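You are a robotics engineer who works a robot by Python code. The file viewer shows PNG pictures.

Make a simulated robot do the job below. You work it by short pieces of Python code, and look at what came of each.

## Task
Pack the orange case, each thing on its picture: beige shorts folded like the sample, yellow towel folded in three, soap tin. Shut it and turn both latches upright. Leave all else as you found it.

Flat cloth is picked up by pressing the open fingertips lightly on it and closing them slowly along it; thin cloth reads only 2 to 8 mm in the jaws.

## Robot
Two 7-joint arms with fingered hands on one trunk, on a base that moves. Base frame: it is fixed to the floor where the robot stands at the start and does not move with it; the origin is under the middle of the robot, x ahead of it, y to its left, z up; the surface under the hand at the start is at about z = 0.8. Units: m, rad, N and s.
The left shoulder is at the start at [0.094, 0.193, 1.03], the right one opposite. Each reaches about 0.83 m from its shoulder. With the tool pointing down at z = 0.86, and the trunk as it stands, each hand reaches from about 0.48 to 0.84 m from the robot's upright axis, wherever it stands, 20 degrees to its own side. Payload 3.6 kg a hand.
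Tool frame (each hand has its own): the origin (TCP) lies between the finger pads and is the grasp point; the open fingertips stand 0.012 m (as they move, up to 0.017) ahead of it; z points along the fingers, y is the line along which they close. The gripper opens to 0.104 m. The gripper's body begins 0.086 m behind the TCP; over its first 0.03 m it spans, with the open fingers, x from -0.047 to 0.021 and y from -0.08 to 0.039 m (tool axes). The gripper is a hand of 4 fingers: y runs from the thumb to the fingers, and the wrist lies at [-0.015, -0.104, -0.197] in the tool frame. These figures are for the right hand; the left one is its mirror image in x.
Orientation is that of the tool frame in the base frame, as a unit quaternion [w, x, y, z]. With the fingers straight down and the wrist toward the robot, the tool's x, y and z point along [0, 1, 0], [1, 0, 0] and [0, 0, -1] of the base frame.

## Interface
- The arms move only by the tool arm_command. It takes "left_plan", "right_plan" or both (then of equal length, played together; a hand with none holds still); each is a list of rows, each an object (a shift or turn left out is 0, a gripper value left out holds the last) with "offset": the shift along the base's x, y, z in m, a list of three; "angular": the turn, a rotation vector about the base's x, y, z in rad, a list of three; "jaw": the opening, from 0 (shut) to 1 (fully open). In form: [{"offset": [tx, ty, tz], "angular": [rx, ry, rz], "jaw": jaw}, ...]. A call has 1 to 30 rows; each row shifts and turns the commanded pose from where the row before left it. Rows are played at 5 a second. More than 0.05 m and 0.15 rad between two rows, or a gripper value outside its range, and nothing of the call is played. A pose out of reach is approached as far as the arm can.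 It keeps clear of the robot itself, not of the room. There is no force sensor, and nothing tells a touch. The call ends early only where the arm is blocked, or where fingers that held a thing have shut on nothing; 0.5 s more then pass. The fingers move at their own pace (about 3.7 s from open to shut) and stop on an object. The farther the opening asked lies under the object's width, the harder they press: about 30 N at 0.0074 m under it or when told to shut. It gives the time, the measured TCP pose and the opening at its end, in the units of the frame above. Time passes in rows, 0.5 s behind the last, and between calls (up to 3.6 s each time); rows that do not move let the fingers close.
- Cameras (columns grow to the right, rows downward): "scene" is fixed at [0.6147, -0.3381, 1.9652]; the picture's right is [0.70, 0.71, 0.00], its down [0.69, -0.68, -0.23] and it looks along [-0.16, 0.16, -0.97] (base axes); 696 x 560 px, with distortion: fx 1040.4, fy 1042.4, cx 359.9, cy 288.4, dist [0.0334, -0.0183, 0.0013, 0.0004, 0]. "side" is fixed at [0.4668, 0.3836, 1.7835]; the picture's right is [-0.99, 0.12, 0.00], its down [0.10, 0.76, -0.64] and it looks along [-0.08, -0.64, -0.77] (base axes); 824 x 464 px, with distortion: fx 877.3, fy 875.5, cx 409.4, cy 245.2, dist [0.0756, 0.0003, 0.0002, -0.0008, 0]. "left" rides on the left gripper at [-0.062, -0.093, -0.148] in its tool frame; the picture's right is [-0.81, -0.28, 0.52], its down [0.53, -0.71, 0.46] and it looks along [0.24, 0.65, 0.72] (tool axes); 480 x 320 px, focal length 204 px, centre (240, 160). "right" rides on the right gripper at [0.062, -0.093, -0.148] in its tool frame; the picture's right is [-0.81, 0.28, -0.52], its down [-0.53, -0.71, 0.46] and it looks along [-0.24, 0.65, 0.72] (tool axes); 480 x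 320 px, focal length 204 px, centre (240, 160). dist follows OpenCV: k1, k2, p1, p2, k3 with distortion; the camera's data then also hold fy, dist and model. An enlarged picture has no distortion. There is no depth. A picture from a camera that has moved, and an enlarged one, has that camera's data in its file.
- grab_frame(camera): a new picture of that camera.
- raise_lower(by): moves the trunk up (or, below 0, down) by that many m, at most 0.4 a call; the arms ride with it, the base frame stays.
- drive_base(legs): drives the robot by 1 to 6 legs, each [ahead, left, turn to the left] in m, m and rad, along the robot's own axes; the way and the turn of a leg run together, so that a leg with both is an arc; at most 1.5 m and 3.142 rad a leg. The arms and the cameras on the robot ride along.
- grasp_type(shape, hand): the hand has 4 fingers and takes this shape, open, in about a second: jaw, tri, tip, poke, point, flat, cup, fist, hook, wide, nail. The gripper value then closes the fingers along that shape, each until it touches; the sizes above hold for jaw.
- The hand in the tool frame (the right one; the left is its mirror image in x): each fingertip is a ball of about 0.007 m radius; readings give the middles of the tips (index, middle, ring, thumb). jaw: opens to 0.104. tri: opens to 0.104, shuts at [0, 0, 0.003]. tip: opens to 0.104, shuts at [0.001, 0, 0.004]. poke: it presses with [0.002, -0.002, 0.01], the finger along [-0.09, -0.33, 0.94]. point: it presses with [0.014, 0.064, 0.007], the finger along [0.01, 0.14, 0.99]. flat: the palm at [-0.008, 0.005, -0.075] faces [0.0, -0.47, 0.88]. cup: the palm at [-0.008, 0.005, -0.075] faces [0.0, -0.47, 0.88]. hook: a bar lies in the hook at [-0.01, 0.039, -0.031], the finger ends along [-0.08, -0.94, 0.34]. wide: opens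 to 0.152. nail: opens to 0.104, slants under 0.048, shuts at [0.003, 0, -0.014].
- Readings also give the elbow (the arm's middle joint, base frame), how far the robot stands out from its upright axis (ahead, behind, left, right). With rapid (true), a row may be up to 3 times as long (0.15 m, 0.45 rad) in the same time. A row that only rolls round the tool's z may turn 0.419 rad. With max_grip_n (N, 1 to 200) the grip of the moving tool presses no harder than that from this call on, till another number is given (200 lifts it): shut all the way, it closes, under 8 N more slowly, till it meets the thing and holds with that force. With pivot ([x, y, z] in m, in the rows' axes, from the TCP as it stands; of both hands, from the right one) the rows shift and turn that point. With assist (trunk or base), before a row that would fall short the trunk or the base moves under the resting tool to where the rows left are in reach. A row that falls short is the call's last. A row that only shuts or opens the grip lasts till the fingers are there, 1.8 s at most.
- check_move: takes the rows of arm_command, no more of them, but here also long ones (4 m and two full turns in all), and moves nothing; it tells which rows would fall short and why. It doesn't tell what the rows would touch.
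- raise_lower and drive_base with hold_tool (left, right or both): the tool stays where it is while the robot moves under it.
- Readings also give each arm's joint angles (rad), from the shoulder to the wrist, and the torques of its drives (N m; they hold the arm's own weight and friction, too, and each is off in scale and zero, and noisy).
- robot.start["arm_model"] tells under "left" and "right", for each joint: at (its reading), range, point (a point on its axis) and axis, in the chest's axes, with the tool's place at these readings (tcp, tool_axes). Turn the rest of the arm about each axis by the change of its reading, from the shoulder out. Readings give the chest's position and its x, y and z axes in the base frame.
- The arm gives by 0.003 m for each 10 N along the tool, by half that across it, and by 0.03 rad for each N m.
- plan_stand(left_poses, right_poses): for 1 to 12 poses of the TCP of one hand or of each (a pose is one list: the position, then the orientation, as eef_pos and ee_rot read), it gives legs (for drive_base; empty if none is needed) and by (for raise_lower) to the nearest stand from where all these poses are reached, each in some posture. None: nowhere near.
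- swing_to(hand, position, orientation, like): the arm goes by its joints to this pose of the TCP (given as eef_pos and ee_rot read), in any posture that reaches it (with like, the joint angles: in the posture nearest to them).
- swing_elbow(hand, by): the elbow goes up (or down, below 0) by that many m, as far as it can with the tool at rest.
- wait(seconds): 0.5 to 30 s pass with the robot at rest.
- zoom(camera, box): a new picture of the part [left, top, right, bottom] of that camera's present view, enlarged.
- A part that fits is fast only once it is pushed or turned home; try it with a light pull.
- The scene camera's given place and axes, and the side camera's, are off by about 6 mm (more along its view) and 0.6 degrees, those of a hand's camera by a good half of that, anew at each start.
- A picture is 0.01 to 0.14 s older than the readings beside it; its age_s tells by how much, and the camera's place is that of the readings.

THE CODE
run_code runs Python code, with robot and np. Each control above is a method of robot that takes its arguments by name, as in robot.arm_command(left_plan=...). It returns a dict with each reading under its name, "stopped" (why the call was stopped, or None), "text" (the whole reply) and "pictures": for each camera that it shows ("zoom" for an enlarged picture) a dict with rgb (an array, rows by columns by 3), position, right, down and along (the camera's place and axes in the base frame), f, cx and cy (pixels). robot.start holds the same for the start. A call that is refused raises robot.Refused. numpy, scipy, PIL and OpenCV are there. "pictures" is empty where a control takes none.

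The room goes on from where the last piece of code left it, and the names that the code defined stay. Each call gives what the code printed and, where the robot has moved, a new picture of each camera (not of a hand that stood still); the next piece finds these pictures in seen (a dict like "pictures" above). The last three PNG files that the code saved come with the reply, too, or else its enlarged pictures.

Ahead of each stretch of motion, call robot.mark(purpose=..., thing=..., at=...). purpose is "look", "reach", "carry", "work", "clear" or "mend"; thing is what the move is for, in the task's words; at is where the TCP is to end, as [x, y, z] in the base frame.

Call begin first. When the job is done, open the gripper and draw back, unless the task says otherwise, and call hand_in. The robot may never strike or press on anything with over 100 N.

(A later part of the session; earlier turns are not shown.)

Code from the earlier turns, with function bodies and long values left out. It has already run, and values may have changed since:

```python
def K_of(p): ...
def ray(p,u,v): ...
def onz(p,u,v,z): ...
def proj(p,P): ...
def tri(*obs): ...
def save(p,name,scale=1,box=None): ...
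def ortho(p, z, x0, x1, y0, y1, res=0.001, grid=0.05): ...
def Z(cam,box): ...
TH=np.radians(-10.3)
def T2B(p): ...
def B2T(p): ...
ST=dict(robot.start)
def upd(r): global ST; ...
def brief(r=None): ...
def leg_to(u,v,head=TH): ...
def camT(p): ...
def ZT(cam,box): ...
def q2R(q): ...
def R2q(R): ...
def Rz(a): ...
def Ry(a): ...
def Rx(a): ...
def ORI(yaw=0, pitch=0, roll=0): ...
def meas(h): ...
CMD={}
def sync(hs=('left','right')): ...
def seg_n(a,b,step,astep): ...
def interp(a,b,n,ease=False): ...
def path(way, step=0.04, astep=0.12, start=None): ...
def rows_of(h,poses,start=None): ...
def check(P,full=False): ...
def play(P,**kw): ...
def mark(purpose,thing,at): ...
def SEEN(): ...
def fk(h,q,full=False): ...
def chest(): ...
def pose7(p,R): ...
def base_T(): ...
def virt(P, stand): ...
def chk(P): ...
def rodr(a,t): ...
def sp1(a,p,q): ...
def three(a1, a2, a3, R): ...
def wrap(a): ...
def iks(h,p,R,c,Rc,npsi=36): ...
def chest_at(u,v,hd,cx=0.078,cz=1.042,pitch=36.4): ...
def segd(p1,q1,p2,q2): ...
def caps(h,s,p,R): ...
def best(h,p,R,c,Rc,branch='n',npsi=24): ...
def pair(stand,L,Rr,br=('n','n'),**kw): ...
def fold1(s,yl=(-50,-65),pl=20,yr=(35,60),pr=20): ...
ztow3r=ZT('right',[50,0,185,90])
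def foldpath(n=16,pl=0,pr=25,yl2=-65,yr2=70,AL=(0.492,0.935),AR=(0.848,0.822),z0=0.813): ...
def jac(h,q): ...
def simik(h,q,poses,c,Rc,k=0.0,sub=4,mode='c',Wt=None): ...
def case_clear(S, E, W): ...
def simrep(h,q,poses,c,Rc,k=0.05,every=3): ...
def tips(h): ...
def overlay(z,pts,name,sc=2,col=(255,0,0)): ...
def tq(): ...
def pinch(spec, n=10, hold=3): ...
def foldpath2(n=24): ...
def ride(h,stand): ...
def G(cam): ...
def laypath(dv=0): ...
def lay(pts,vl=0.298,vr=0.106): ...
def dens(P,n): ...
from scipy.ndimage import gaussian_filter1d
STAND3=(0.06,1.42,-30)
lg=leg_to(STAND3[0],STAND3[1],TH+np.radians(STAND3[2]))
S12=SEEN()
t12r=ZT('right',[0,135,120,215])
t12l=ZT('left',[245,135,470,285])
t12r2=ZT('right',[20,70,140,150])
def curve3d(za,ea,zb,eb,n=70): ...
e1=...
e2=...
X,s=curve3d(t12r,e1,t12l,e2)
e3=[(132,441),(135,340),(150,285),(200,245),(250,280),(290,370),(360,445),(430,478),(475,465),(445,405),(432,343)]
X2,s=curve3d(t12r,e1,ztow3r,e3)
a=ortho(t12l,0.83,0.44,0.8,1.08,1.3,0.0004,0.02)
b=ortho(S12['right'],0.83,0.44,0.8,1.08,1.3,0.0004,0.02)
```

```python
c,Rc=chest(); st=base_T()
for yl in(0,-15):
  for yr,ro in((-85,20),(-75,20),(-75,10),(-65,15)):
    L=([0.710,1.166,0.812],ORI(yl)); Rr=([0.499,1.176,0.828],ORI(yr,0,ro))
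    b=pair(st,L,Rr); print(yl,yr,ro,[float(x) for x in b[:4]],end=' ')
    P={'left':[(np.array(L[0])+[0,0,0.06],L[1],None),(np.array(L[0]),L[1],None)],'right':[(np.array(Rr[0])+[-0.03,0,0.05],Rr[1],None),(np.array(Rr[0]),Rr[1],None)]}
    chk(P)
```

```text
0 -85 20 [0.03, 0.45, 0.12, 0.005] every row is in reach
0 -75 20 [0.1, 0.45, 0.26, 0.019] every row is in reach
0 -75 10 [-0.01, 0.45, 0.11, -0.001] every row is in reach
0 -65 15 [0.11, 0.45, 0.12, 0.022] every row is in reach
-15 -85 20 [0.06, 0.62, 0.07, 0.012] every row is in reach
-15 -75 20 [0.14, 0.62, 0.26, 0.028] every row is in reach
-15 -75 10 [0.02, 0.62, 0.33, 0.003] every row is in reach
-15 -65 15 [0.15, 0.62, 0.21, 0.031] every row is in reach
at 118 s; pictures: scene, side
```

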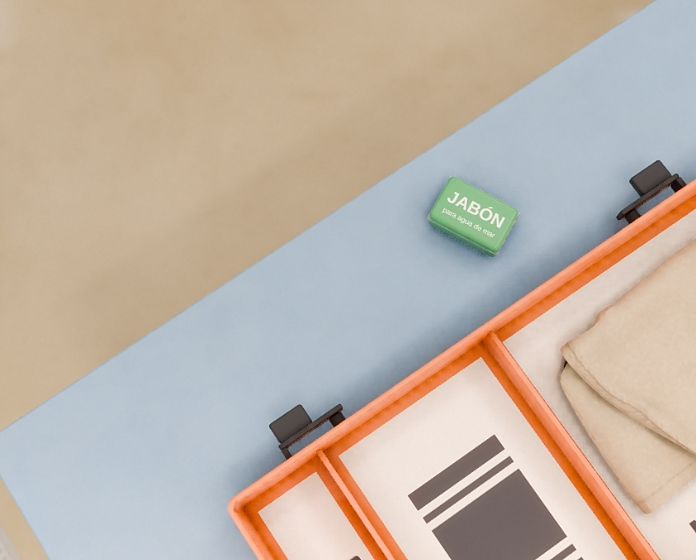

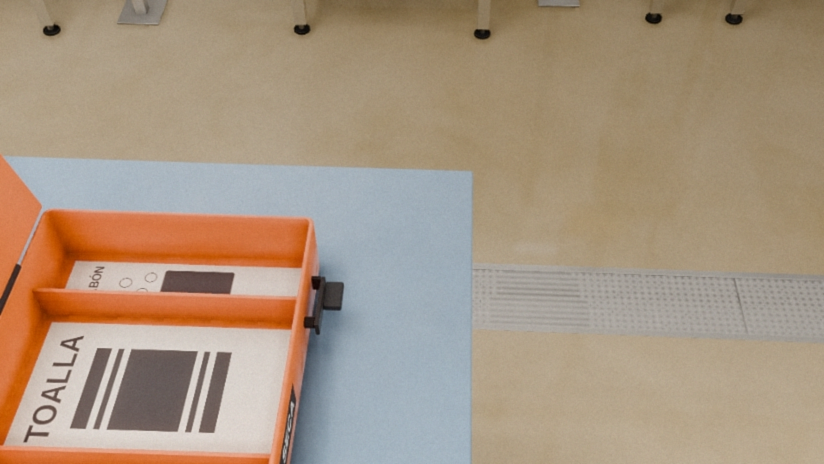

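```python
RLt=ORI(-10); RRt=ORI(-72,0,20)
TL=np.array([0.710,1.169,0.811]); TR=np.array([0.498,1.176,0.828]); back=np.array([-0.95,-0.31,0])
W=[{'left':(TL+[0.004,0,0.07],RLt,0.44),'right':(TR+back*0.05+[0,0,0.07],RRt,0.22),'step':0.03},{'left':(TL+[0,0,0.022],None),'right':(TR+back*0.028+[0,0,0.024],None),'step':0.02}]
P=path(W); r=check(P); c,Rc=chest()
for h in P: simrep(h,ST[h+'_joint angles'],P[h],c,Rc,every=4)
if 'every row is in reach' in r['text']:
    mark('reach','yellow towel',TL); r=play(P); brief()
    zl=ZT('left',[170,110,370,270]); t=tips('left'); t2=t.copy(); t2[:,2]=0.805; overlay(zl,np.r_[t,t2],'a.png',2.5)
    zr=ZT('right',[140,140,320,270]); t=tips('right'); t2=t+(TR-meas('right')[0]); overlay(zr,np.r_[t,t2],'b.png',2.5); print(t2)
```

```text
every row is in reach
left fingertips at the last pose, as now bent (base frame): [[0.94, 1.005, 0.829], [0.946, 1.021, 0.829], [0.952, 1.037, 0.833], [0.873, 1.036, 0.83]]
right fingertips at the last pose, as now bent (base frame): [[0.685, 1.03, 0.85], [0.669, 1.027, 0.845], [0.653, 1.025, 0.843], [0.669, 1.1, 0.849]]
l 0 E [0.53  1.632 1.085] W [0.527 1.36  1.184] clear 0.198 mg 0.48 [ 2.42  0.92 -1.32  2.01  1.25 -1.53  1.02]
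l 4 E [0.548 1.552 1.063] W [0.574 1.27  1.123] clear 0.189 mg 0.49 [ 2.31  0.67 -1.42  1.7   1.05 -1.52  1.19]
l 8 E [0.545 1.482 1.035] W [0.612 1.202 1.062] clear 0.163 mg 0.54 [ 2.21  0.45 -1.47  1.36  0.94 -1.47  1.26]
l 10 E [0.545 1.484 1.018] W [0.61  1.202 1.03 ] clear 0.146 mg 0.58 [ 2.15  0.46 -1.49  1.37  0.89 -1.43  1.3 ]
left min clear 0.146 min margin 0.48
r 0 E [0.095 0.901 1.093] W [0.316 1.065 1.183] clear 0.333 mg 0.39 [ 2.47  0.93 -1.35  2.12  1.28 -1.53  1.17]
r 4 E [0.17  0.923 1.081] W [0.327 1.162 1.122] clear 0.272 mg 0.23 [ 2.38  0.69 -1.41  2.29  1.1  -1.78  1.97]
r 8 E [0.245 0.967 1.049] W [0.348 1.237 1.063] clear 0.198 mg 0.04 [ 2.25  0.42 -1.5   2.26  1.02 -1.97  2.53]
r 10 E [0.253 0.973 1.031] W [0.361 1.241 1.032] clear 0.172 mg 0.08 [ 2.2   0.39 -1.57  2.21  0.93 -1.92  2.54]
right min clear 0.172 min margin 0.02
err {'left': (array([ 0.0003,  0.0003, -0.0004]), 0.004), 'right': (array([ 0.0007, -0.0004,  0.0001]), 0.004)} w {'left': 0.0452, 'right': 0.0224} t 120.8
["left joints allow a turn about the tool's z of: [1.745, -1.047]", "right joints allow a turn about the tool's z of: [0.524, -6.283]"]
stopped None t 120.8 base [0.3098, 1.383, -0.703] trunk [-0.259, 0.277]
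left T [0.7103 1.1693 0.8326] q [0.0, 0.82, 0.572, 0.002] w 0.0452 j [2.178, 0.459, -1.527, 1.377, 0.915, -1.419, 1.318]
right T [0.4721 1.1669 0.8521] q [-0.01, 0.982, 0.066, 0.174] w 0.0224 j [2.396, 0.374, -1.74, 2.208, 1.038, -1.772, 2.651]
[[0.5101 1.1611 0.8269]
 [0.4953 1.1548 0.8205]
 [0.4796 1.1504 0.8203]
 [0.4937 1.1947 0.8252]]
at 121 s; pictures: scene, right, left, side, a.png, b.png
```

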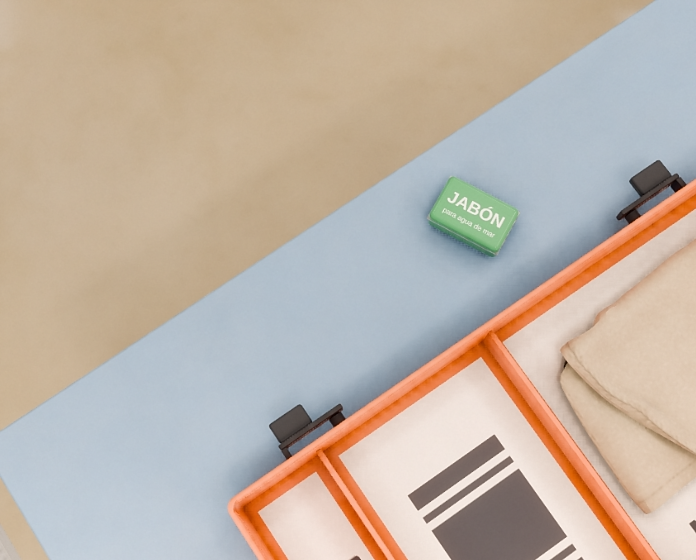

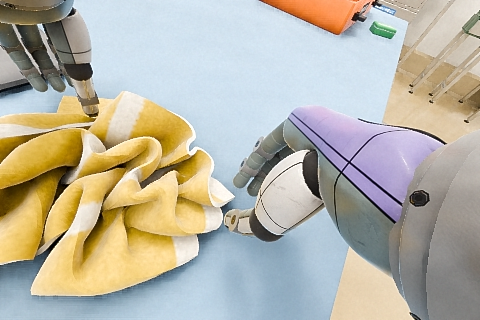

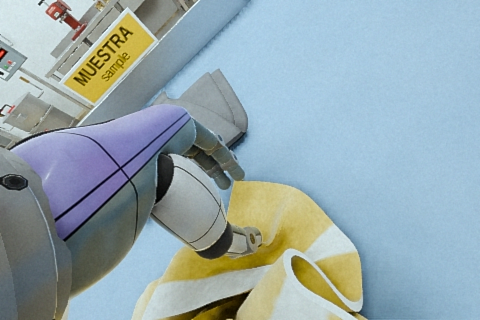

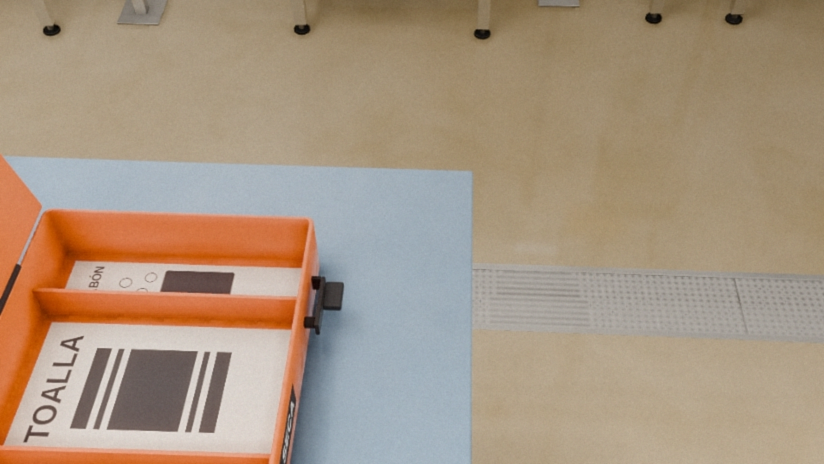

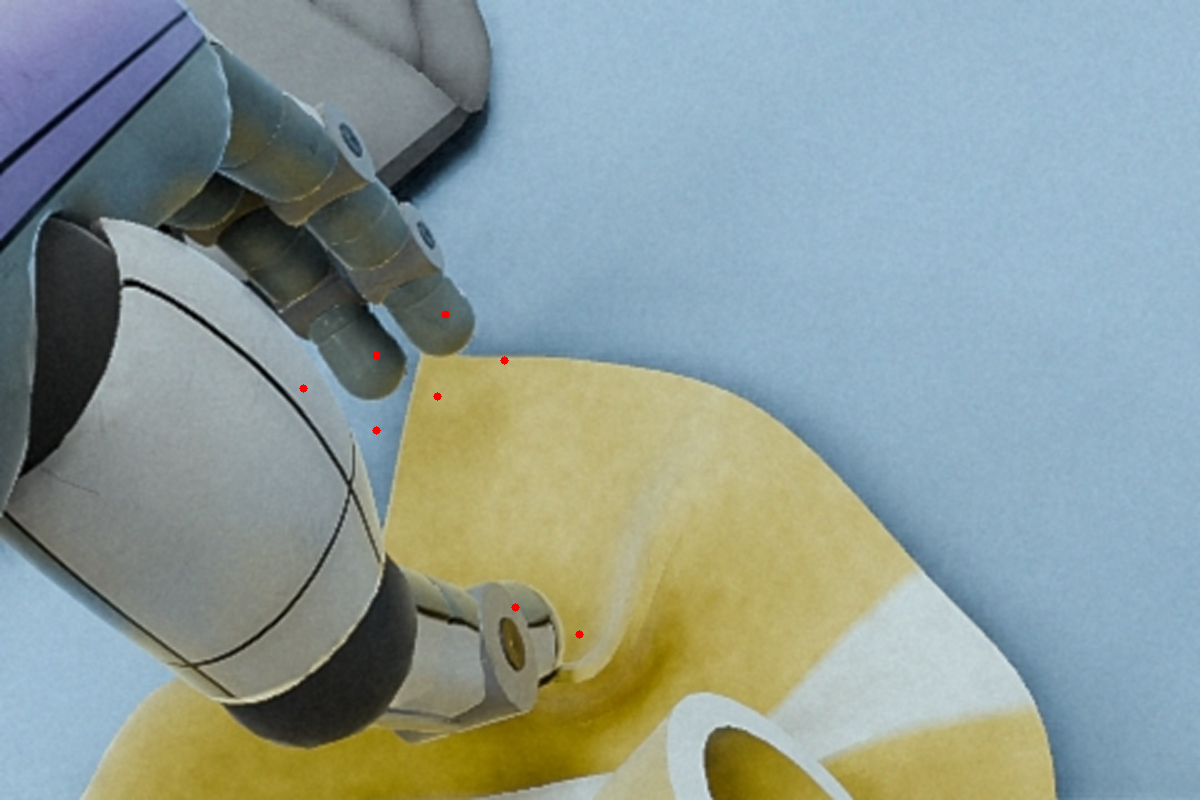

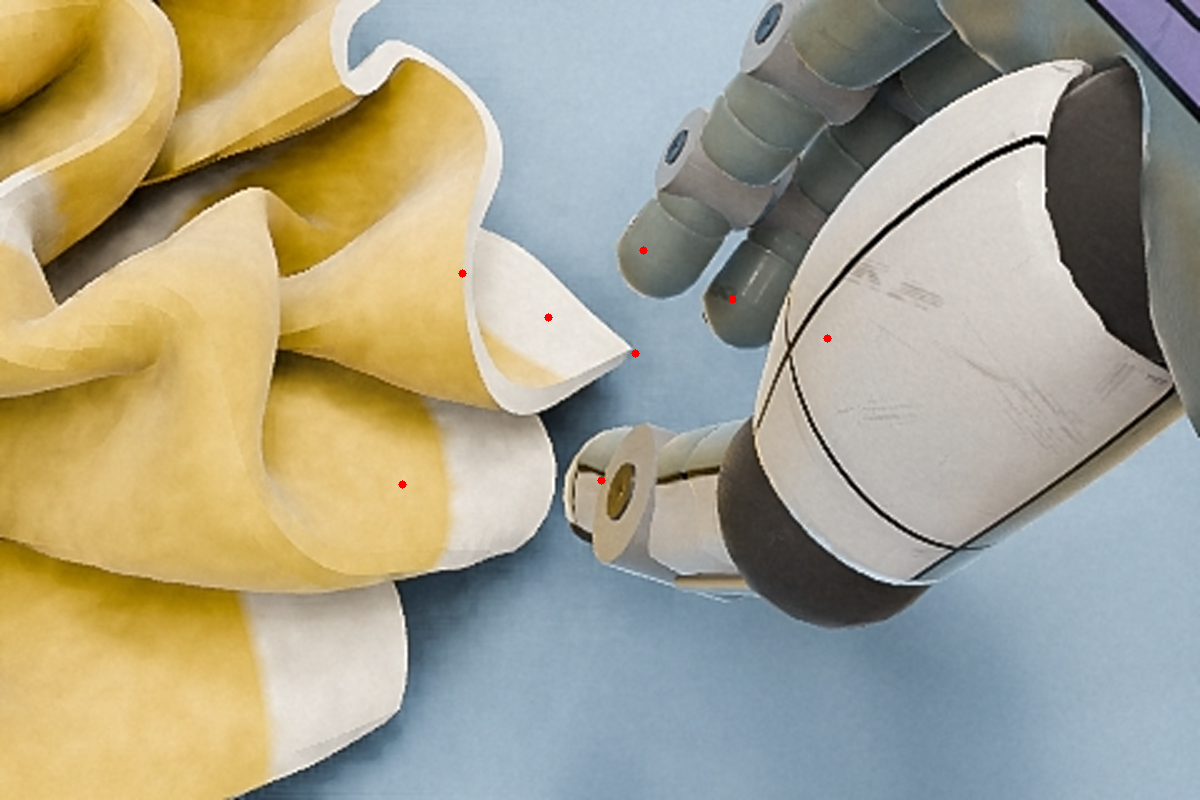

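```python
TL=np.array([0.704,1.171,0.811]); TR=np.array([0.4985,1.176,0.8285])
P=path([{'left':(TL+[0,0,0.007],None),'right':(TR+back*0.012+[0,0,0.005],None),'step':0.008},{'left':(TL,None),'right':(TR,None),'step':0.004}])
r=play(P); tq(); print(meas('left')[0],meas('right')[0])
save(ZT('left',[170,110,370,270]),'a.png',2); save(ZT('right',[150,150,300,260]),'b.png',2.5)
```

```text
err {'left': (array([ 0.0006, -0.0005,  0.0053]), 0.003), 'right': (array([0.0006, 0.0001, 0.0003]), 0.003)} w {'left': 0.0452, 'right': 0.0224} t 122.9
["left joints allow a turn about the tool's z of: [1.745, -1.047]", "right joints allow a turn about the tool's z of: [0.524, -6.283]"]
tqL [11.86, -0.3, 3.12, -0.04, 0.21, -0.03, -0.1] tqR [14.26, 0.28, 6.7, -0.59, -0.68, -0.4, 0.12]
tipsL [[-0.0061, 0.0288, 0.0033], [0.0113, 0.0302, 0.0042], [0.0281, 0.031, 0.0015], [0.0008, -0.0308, 0.0029]]
tipsR [[0.0061, 0.0179, 0.0035], [-0.0111, 0.0193, 0.004], [-0.0265, 0.0187, -0.0014], [0.0006, -0.0191, 0.0031]]
[0.7046 1.1705 0.8163] [0.4991 1.1761 0.8288]
at 123 s; pictures: scene, right, left, side, a.png, b.png
```

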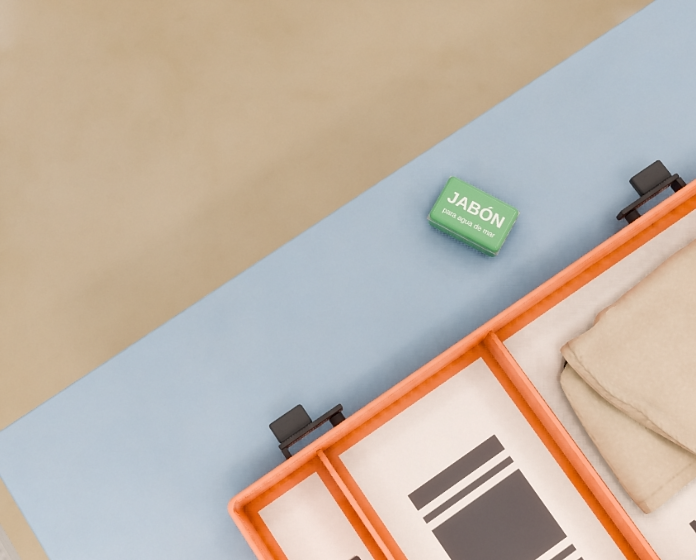

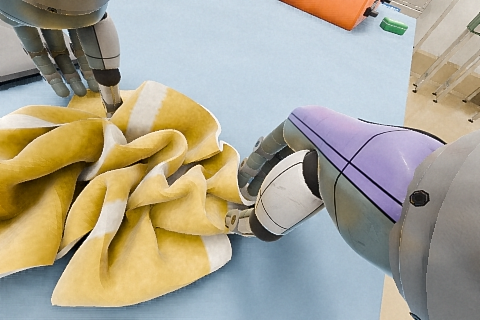

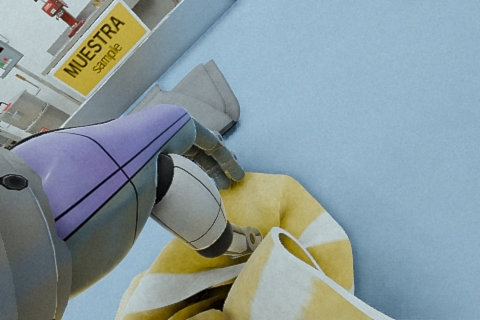

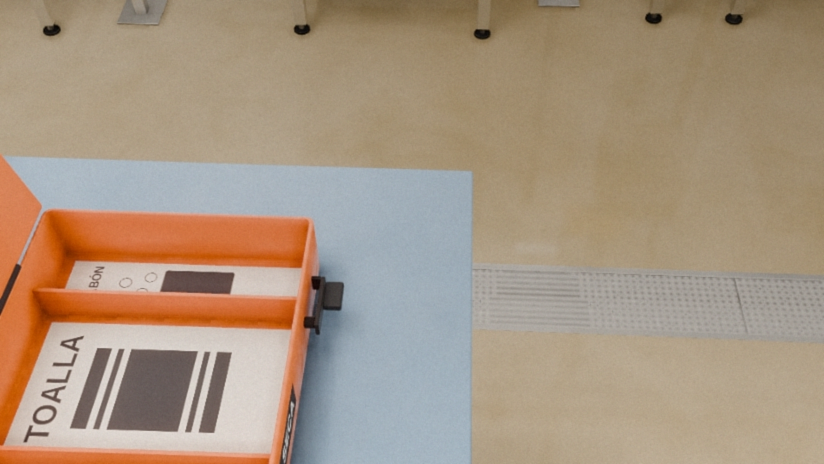

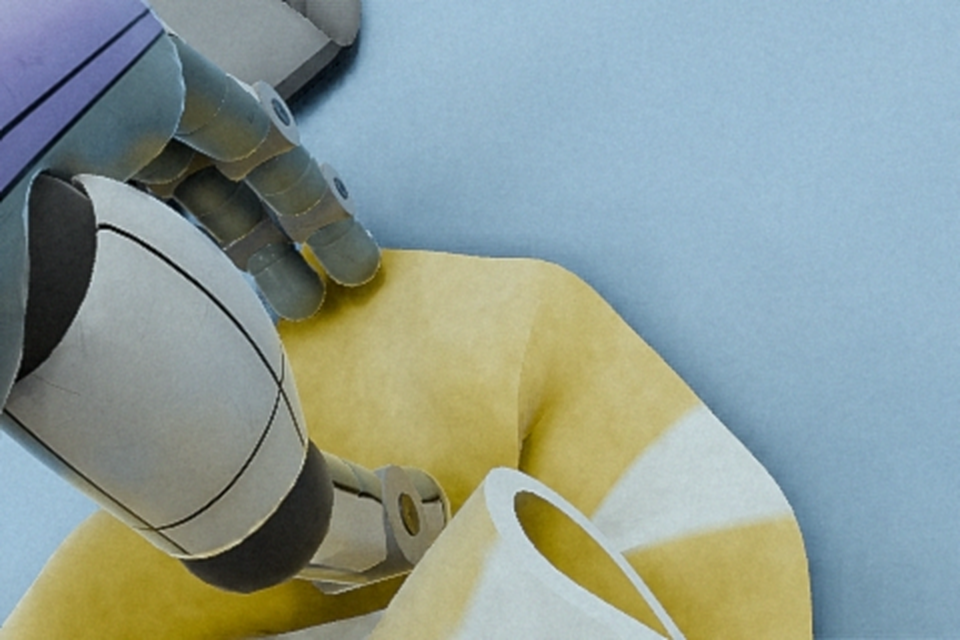

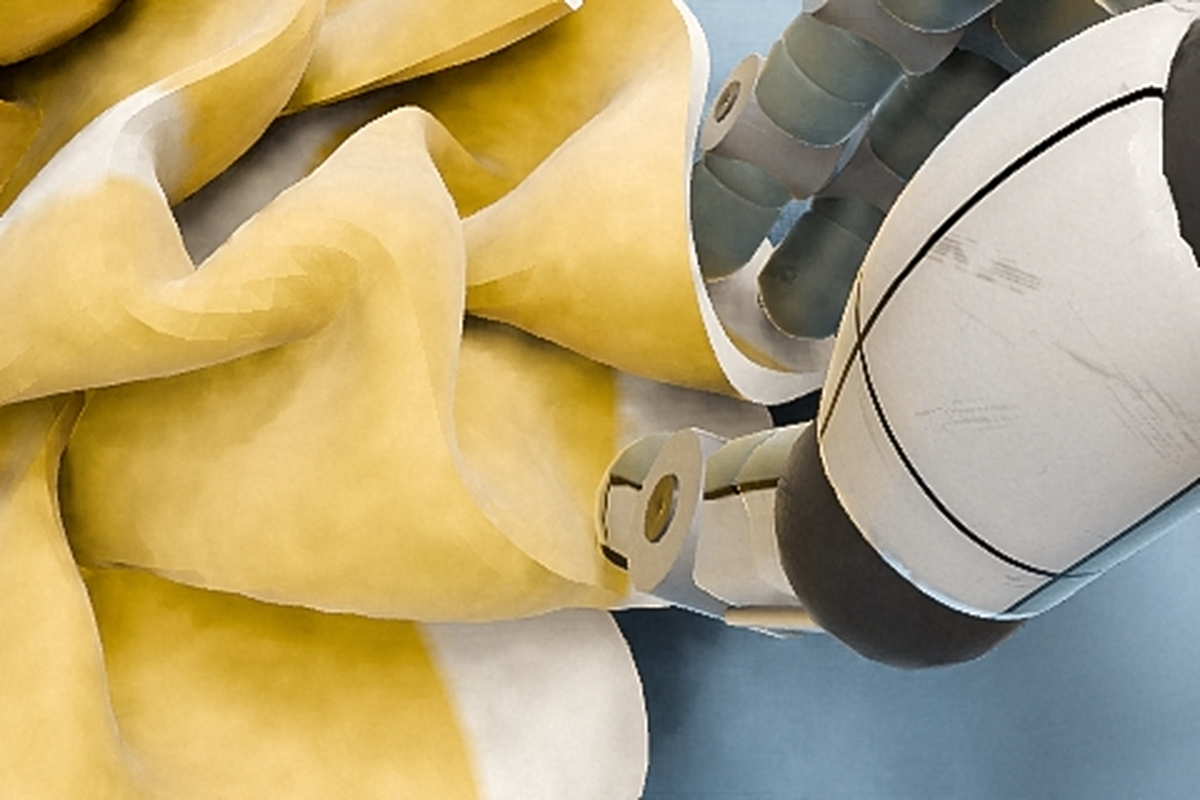

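```python
mark('work','yellow towel',TL)
r=play(pinch({'left':(0.0,0.0015),'right':(0.0,0.0)},n=8,hold=3)); tq(); print(meas('left')[0],meas('right')[0])
save(ZT('left',[170,110,370,270]),'a.png',2); save(ZT('right',[150,150,300,260]),'b.png',2.5)
```

```text
err {'left': (array([-0.0002,  0.    ,  0.003 ]), 0.004), 'right': (array([ 0.0005, -0.0001,  0.0004]), 0.004)} w {'left': 0.0, 'right': 0.0} t 127.4
["left joints allow a turn about the tool's z of: [1.745, -1.047]", "right joints allow a turn about the tool's z of: [0.524, -5.061]"]
tqL [14.57, 0.68, 4.11, -0.13, -0.43, -0.09, -0.06] tqR [14.38, 0.34, 6.82, -0.49, -0.59, -0.42, 0.09]
tipsL [[-0.0053, -0.0012, 0.0023], [0.01, -0.0013, 0.0035], [0.0278, 0.0001, 0.001], [0.0003, -0.0151, 0.0019]]
tipsR [[0.0069, 0.0049, 0.005], [-0.0097, -0.0064, 0.0003], [-0.0272, -0.0009, -0.0007], [0.0001, -0.0053, 0.002]]
[0.7038 1.171  0.8155] [0.499  1.1759 0.8289]
at 127 s; pictures: scene, right, left, side, a.png, b.png
```

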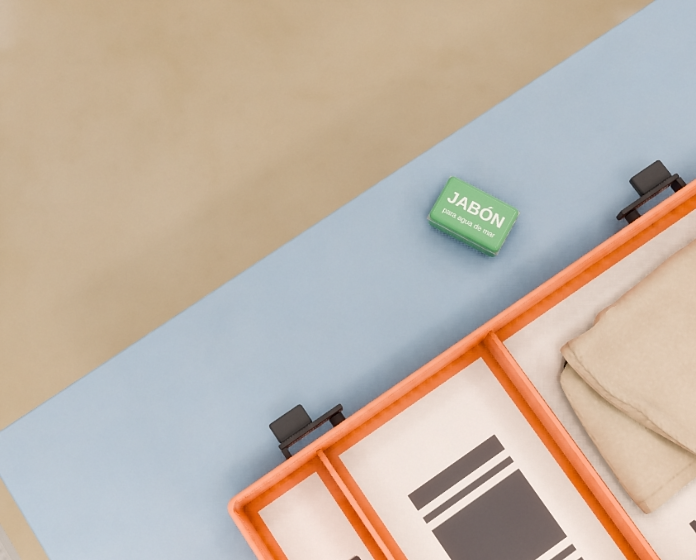

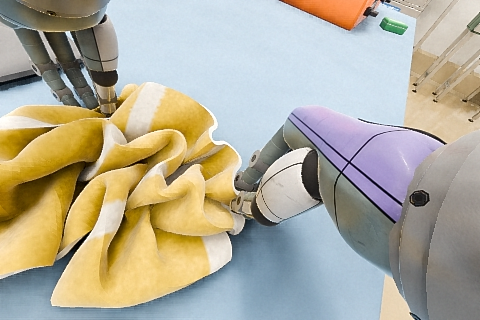

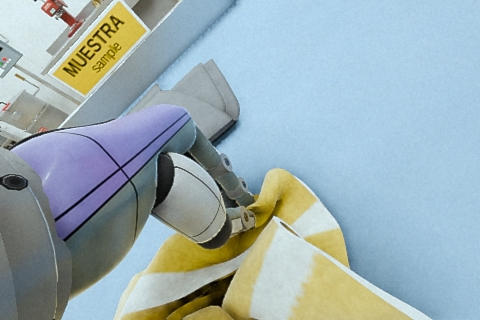

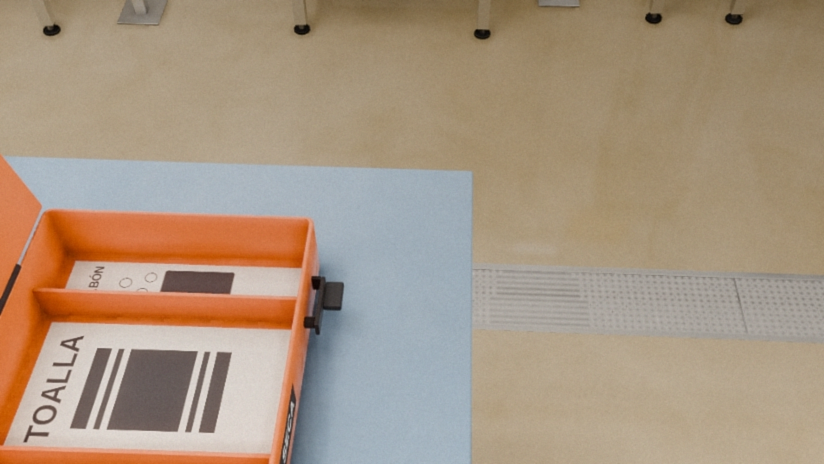

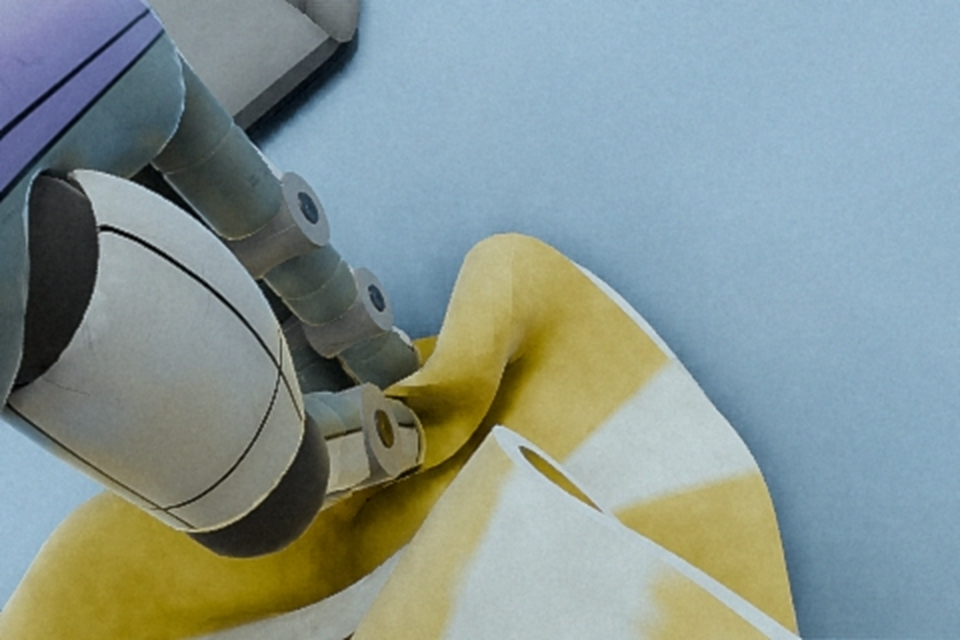

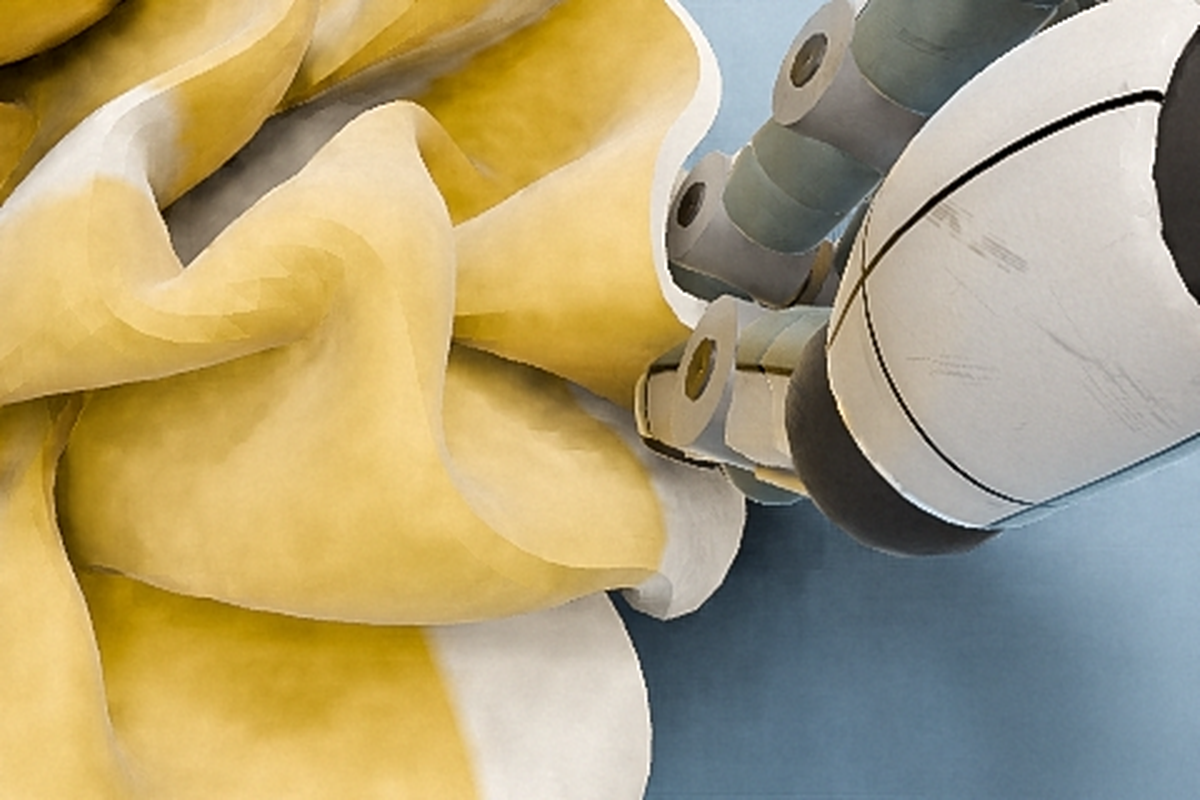

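```python
def rel(a,l,z):
    u,v,hd=base_T(); return np.array([u,v,0])+Rz(hd)@np.array([a,l,z])
hd=base_T()[2]
pl,_=CMD['left']; pr,_=CMD['right']
W=[{'left':(pl+[0,0,0.02],None),'right':(pr+[0,-0.003,0.015],None),'step':0.01},
   {'left':(pl+[0.003,0.005,0.085],ORI(-10,3)),'right':(pr+[-0.005,-0.03,0.075],ORI(-60,3,16)),'step':0.02},
   {'left':([0.715,1.24,1.04],ORI(-14,14,-6)),'right':([0.48,1.03,1.04],ORI(-25,15,10)),'step':0.028},
   {'left':(rel(0.61,0.21,1.19),ORI(hd+8,28,-12)),'right':(rel(0.61,-0.21,1.19),ORI(hd+35,28,5)),'step':0.028}]
PL=path(W); r=check(PL); c,Rc=chest()
for h in PL: simrep(h,ST[h+'_joint angles'],PL[h],c,Rc,every=5)
print(len(PL['left']))
if 'every row is in reach' in r['text']:
    mark('work','yellow towel',PL['left'][-1][0]); r=play({h:PL[h][:6] for h in PL}); tq()
```

```text
every row is in reach
left fingertips at the last pose, as now bent (base frame): [[0.909, 1.144, 1.187], [0.918, 1.156, 1.185], [0.929, 1.171, 1.183], [0.901, 1.156, 1.18]]
right fingertips at the last pose, as now bent (base frame): [[0.647, 0.834, 1.189], [0.633, 0.818, 1.186], [0.638, 0.801, 1.188], [0.637, 0.828, 1.186]]
l 0 E [0.545 1.487 1.02 ] W [0.604 1.204 1.02 ] clear 0.148 mg 0.60 [ 2.16  0.47 -1.54  1.41  0.9  -1.41  1.35]
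l 5 E [0.546 1.493 1.051] W [0.597 1.211 1.089] clear 0.179 mg 0.50 [ 2.26  0.49 -1.47  1.44  0.93 -1.51  1.3 ]
l 10 E [0.545 1.554 1.081] W [0.584 1.282 1.172] clear 0.197 mg 0.47 [ 2.37  0.67 -1.36  1.64  0.95 -1.53  1.22]
l 15 E [0.534 1.603 1.103] W [0.562 1.355 1.25 ] clear 0.206 mg 0.50 [ 2.47  0.82 -1.21  1.74  1.01 -1.51  1.08]
l 19 E [0.523 1.63  1.118] W [0.544 1.413 1.309] clear 0.212 mg 0.42 [ 2.54  0.89 -1.08  1.74  1.09 -1.46  0.94]
left min clear 0.148 min margin 0.42
r 0 E [0.267 0.991 1.069] W [0.389 1.249 1.016] clear 0.166 mg 0.27 [ 2.34  0.31 -1.76  2.09  0.98 -1.74  2.61]
r 5 E [0.228 0.963 1.103] W [0.377 1.21  1.083] clear 0.227 mg 0.32 [ 2.45  0.46 -1.65  2.14  1.06 -1.69  2.25]
r 10 E [0.12  0.912 1.113] W [0.335 1.098 1.165] clear 0.315 mg 0.37 [ 2.55  0.84 -1.5   2.14  1.13 -1.38  1.49]
r 15 E [0.068 0.901 1.105] W [0.308 0.979 1.247] clear 0.397 mg 0.41 [ 2.55  1.   -1.3   1.84  1.47 -1.13  0.66]
r 19 E [0.092 0.906 1.115] W [0.301 0.881 1.313] clear 0.463 mg 0.43 [ 2.54  0.91 -1.11  1.37  1.81 -1.19 -0.03]
right min clear 0.166 min margin 0.26
20
err {'left': (array([ 0.    ,  0.0006, -0.0001]), 0.006), 'right': (array([0.001 , 0.0004, 0.0006]), 0.006)} w {'left': 0.0, 'right': 0.0} t 129.1
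["left joints allow a turn about the tool's z of: [1.92, -1.222]", "right joints allow a turn about the tool's z of: [0.873, -1.396]"]
tqL [17.44, -0.53, 6.34, -0.05, -0.73, 0.25, 0.01] tqR [14.2, 0.54, 7.01, -1.65, -0.74, -0.22, 0.07]
tipsL [[-0.0053, -0.0012, 0.0023], [0.0101, -0.0022, 0.0029], [0.0278, 0.0001, 0.001], [0.0003, -0.0151, 0.0019]]
tipsR [[0.0069, 0.0049, 0.005], [-0.0097, -0.0064, 0.0003], [-0.0272, -0.0009, -0.0007], [0.0002, -0.0035, 0.0023]]
at 129 s; pictures: scene, right, left, side
```

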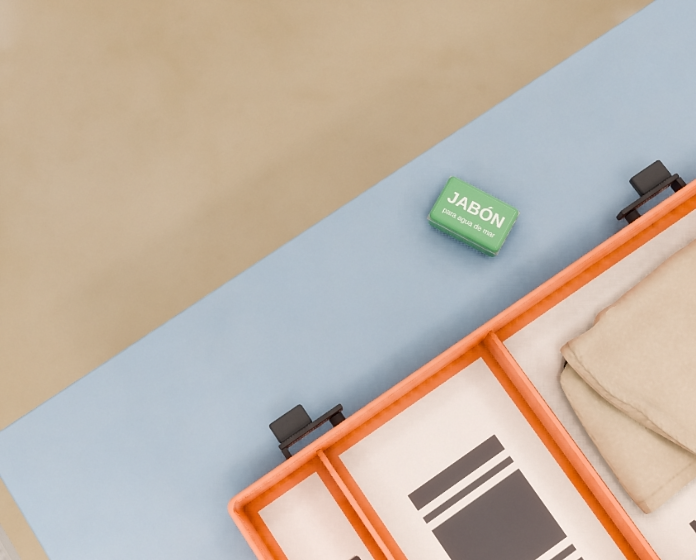

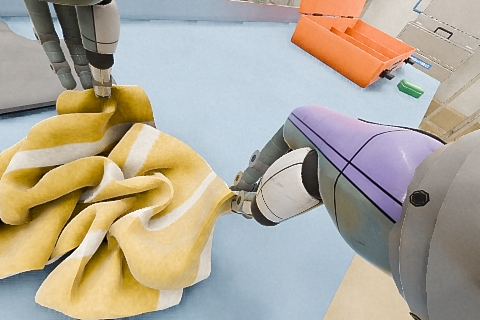

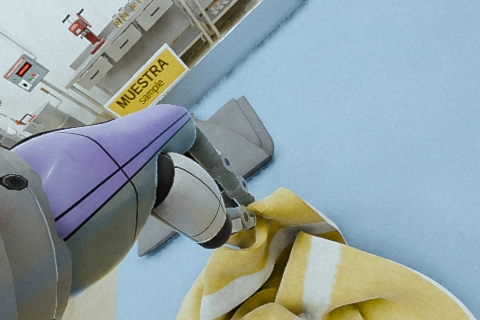

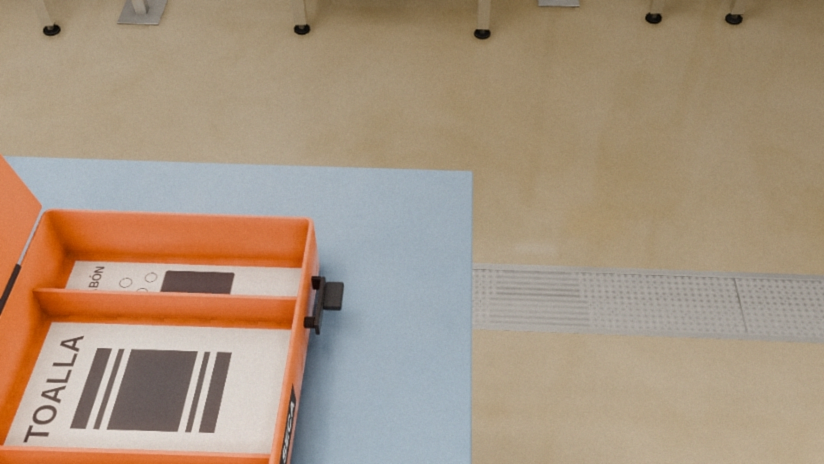

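```python
r=play({h:PL[h][6:] for h in PL}); tq()
```

```text
err {'left': (array([ 0.0011,  0.001 , -0.0002]), 0.003), 'right': (array([ 0.0008, -0.0005,  0.0002]), 0.002)} w {'left': 0.0, 'right': 0.0} t 132.8
["left joints allow a turn about the tool's z of: [2.094, -1.396]", "right joints allow a turn about the tool's z of: [2.269, -1.047]"]
tqL [12.23, -2.48, 5.79, -1.56, -0.69, 0.92, 0.01] tqR [13.76, -3.48, 6.7, -0.39, 0.24, 0.73, 0.08]
tipsL [[-0.0059, 0.0003, 0.0028], [0.0098, -0.0014, 0.004], [0.0278, 0.0001, 0.001], [0.0001, -0.0145, 0.002]]
tipsR [[0.0062, 0.0038, 0.0049], [-0.0097, -0.0064, 0.0003], [-0.0272, -0.0009, -0.0007], [0.0002, -0.0035, 0.0023]]
at 133 s; pictures: scene, right, left, side
```

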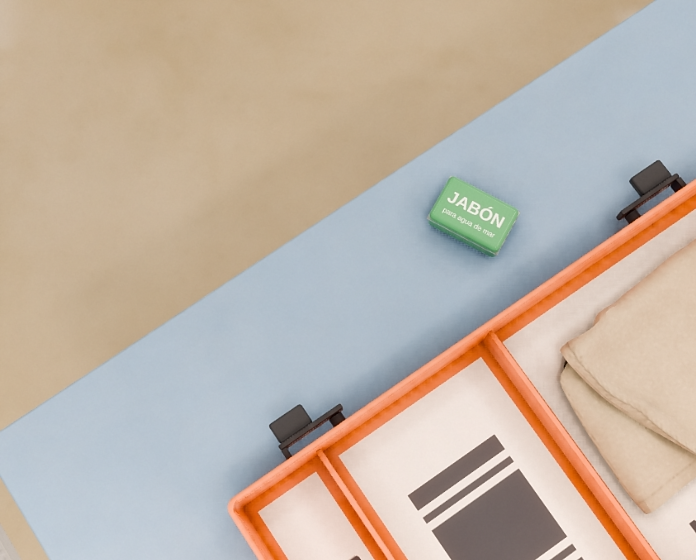

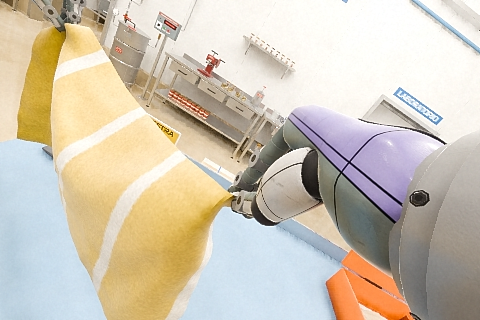

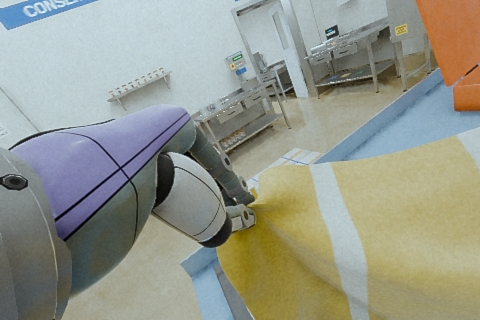

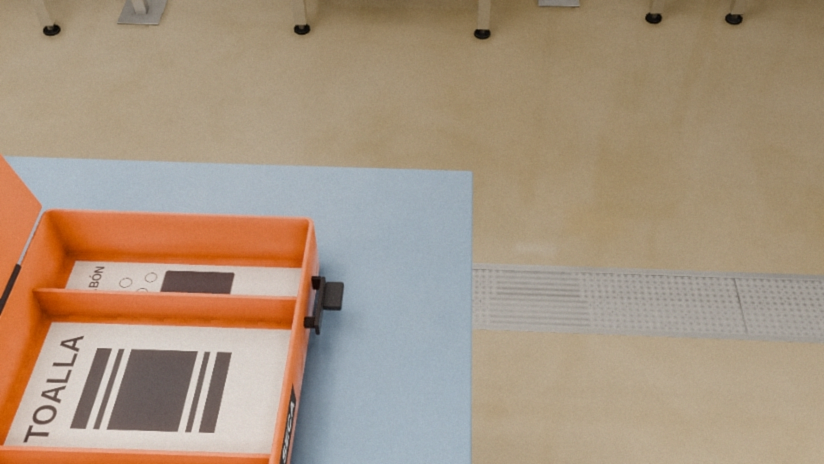

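```python
S13=SEEN()
t13r=ZT('right',[0,10,260,320]); save(t13r,'a.png',2.5); t13l=ZT('left',[200,110,480,320]); save(t13l,'b.png',2.5)
print(meas('left')[0],meas('right')[0],S13['right']['position'])
a,_=tri((S13['right'],103,52),(S13['left'],320,163)); b,_2=tri((S13['right'],143,108),(S13['left'],470,131)); print(a,_,b,_2,np.linalg.norm(a-b))
n=Rz(hd)@np.array([1,0,0]); p0=rel(0.62,0,0)
def onplane(p,u,v,p0,n):
    o,d=ray(p,u,v); return o+d*((p0-o)@n)/(d@n)
for uv in[(180,151),(143,108),(103,52),(17,138),(50,145),(100,290)]: print(uv,onplane(S13['right'],*uv,p0,n))
```

```text
[0.6919 1.2942 1.1898] [0.4818 0.9289 1.1902] [0.3243 0.9639 1.2814]
[0.6739 1.2147 1.1824] [0.0011, 0.0011] [0.6184 1.0983 1.1557] [0.0029, 0.0029] 0.13169242976574436
(180, 151) [0.5356 1.0041 1.1718]
(143, 108) [0.5787 1.0789 1.1752]
(103, 52) [0.6445 1.1931 1.1917]
(17, 138) [0.7956 1.455  0.8158]
(50, 145) [0.6949 1.2803 0.9425]
(100, 290) [0.5427 1.0165 0.8634]
at 136 s; pictures: a.png, b.png
```

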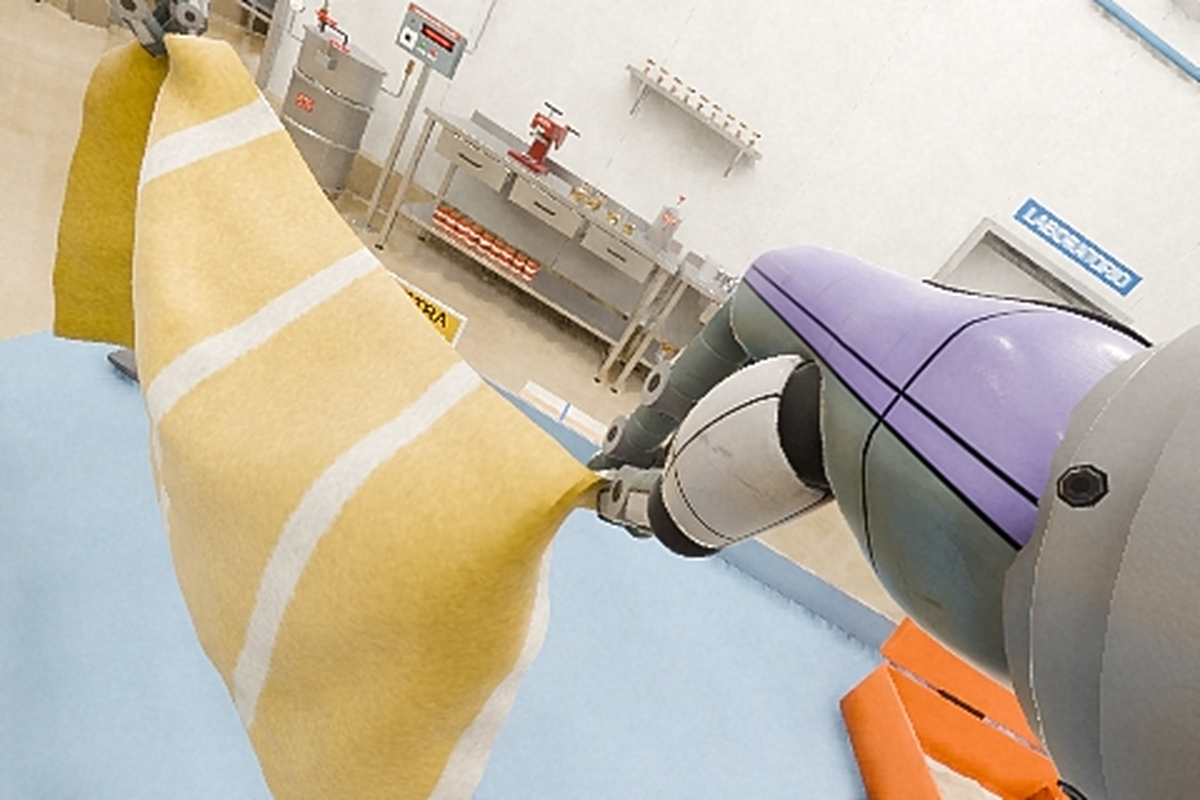

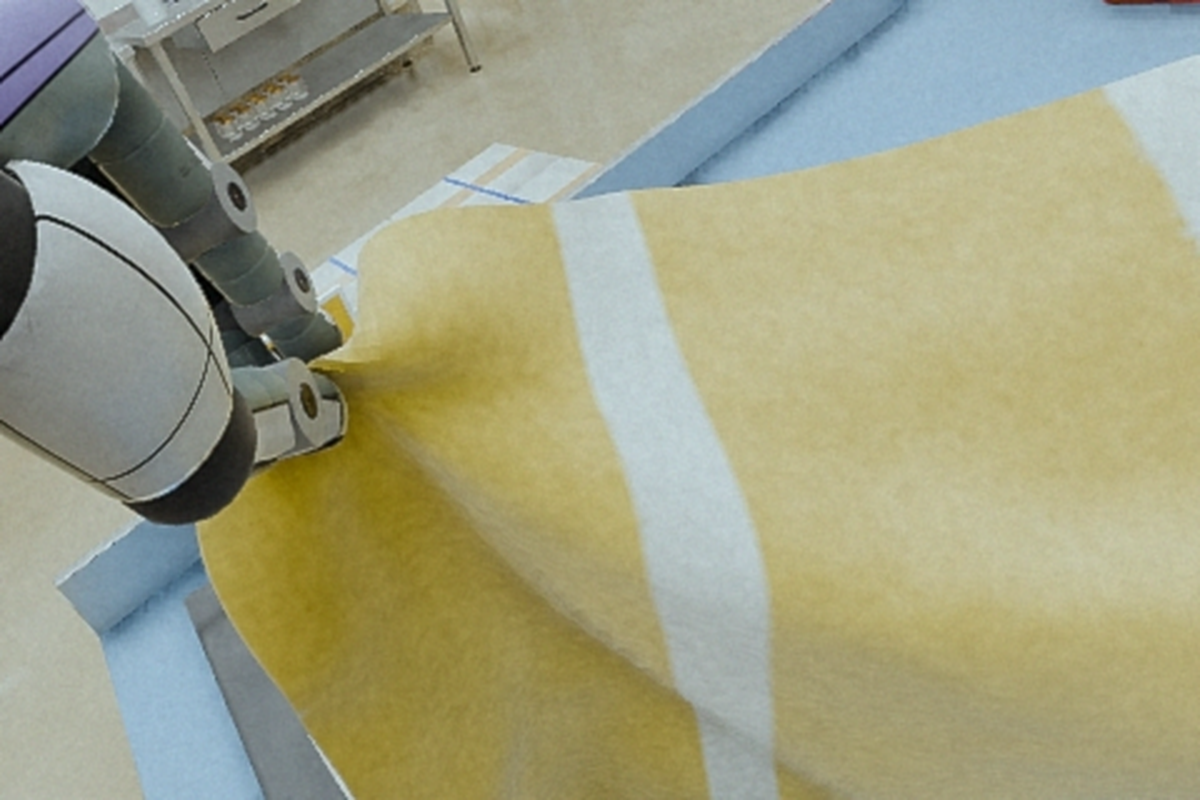

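```python
STAND4=(-0.01,0.795,0)
lg=leg_to(STAND4[0],STAND4[1],TH); print(lg)
mark('carry','yellow towel',[0.60,1.005,1.19])
r=upd(robot.drive_base(legs=[lg])); sync(); brief(); print(base_T()); tq()
```

```text
[0.09655764171138197, -0.6246276148804614, 0.523231087044584]
stopped None t 142.2 base [0.123, 0.787, -0.189] trunk [-0.257, 0.279]
left T [0.5955 1.0055 1.1895] q [0.244, 0.712, 0.652, 0.094] w 0.0 j [2.613, 0.906, -1.164, 1.738, 1.127, -1.424, 0.955]
right T [0.5966 0.5846 1.1901] q [0.094, 0.515, 0.822, 0.227] w 0.0 j [2.604, 0.922, -1.199, 1.367, 1.859, -1.161, -0.037]
(np.float64(-0.01969948363074153), np.float64(0.7963101973130083), np.float64(-0.5289023279725589))
tqL [12.31, -2.45, 5.55, -1.52, -0.74, 0.73, 0.07] tqR [13.73, -2.62, 6.49, -0.32, 0.15, 0.8, 0.11]
tipsL [[-0.0059, 0.0003, 0.0028], [0.0098, -0.0014, 0.004], [0.0278, 0.0001, 0.001], [0.0, -0.0142, 0.0012]]
tipsR [[0.0062, 0.0038, 0.0049], [-0.0097, -0.0064, 0.0003], [-0.0272, -0.0009, -0.0007], [0.0002, -0.0035, 0.0023]]
at 142 s; pictures: scene, right, left, side
```

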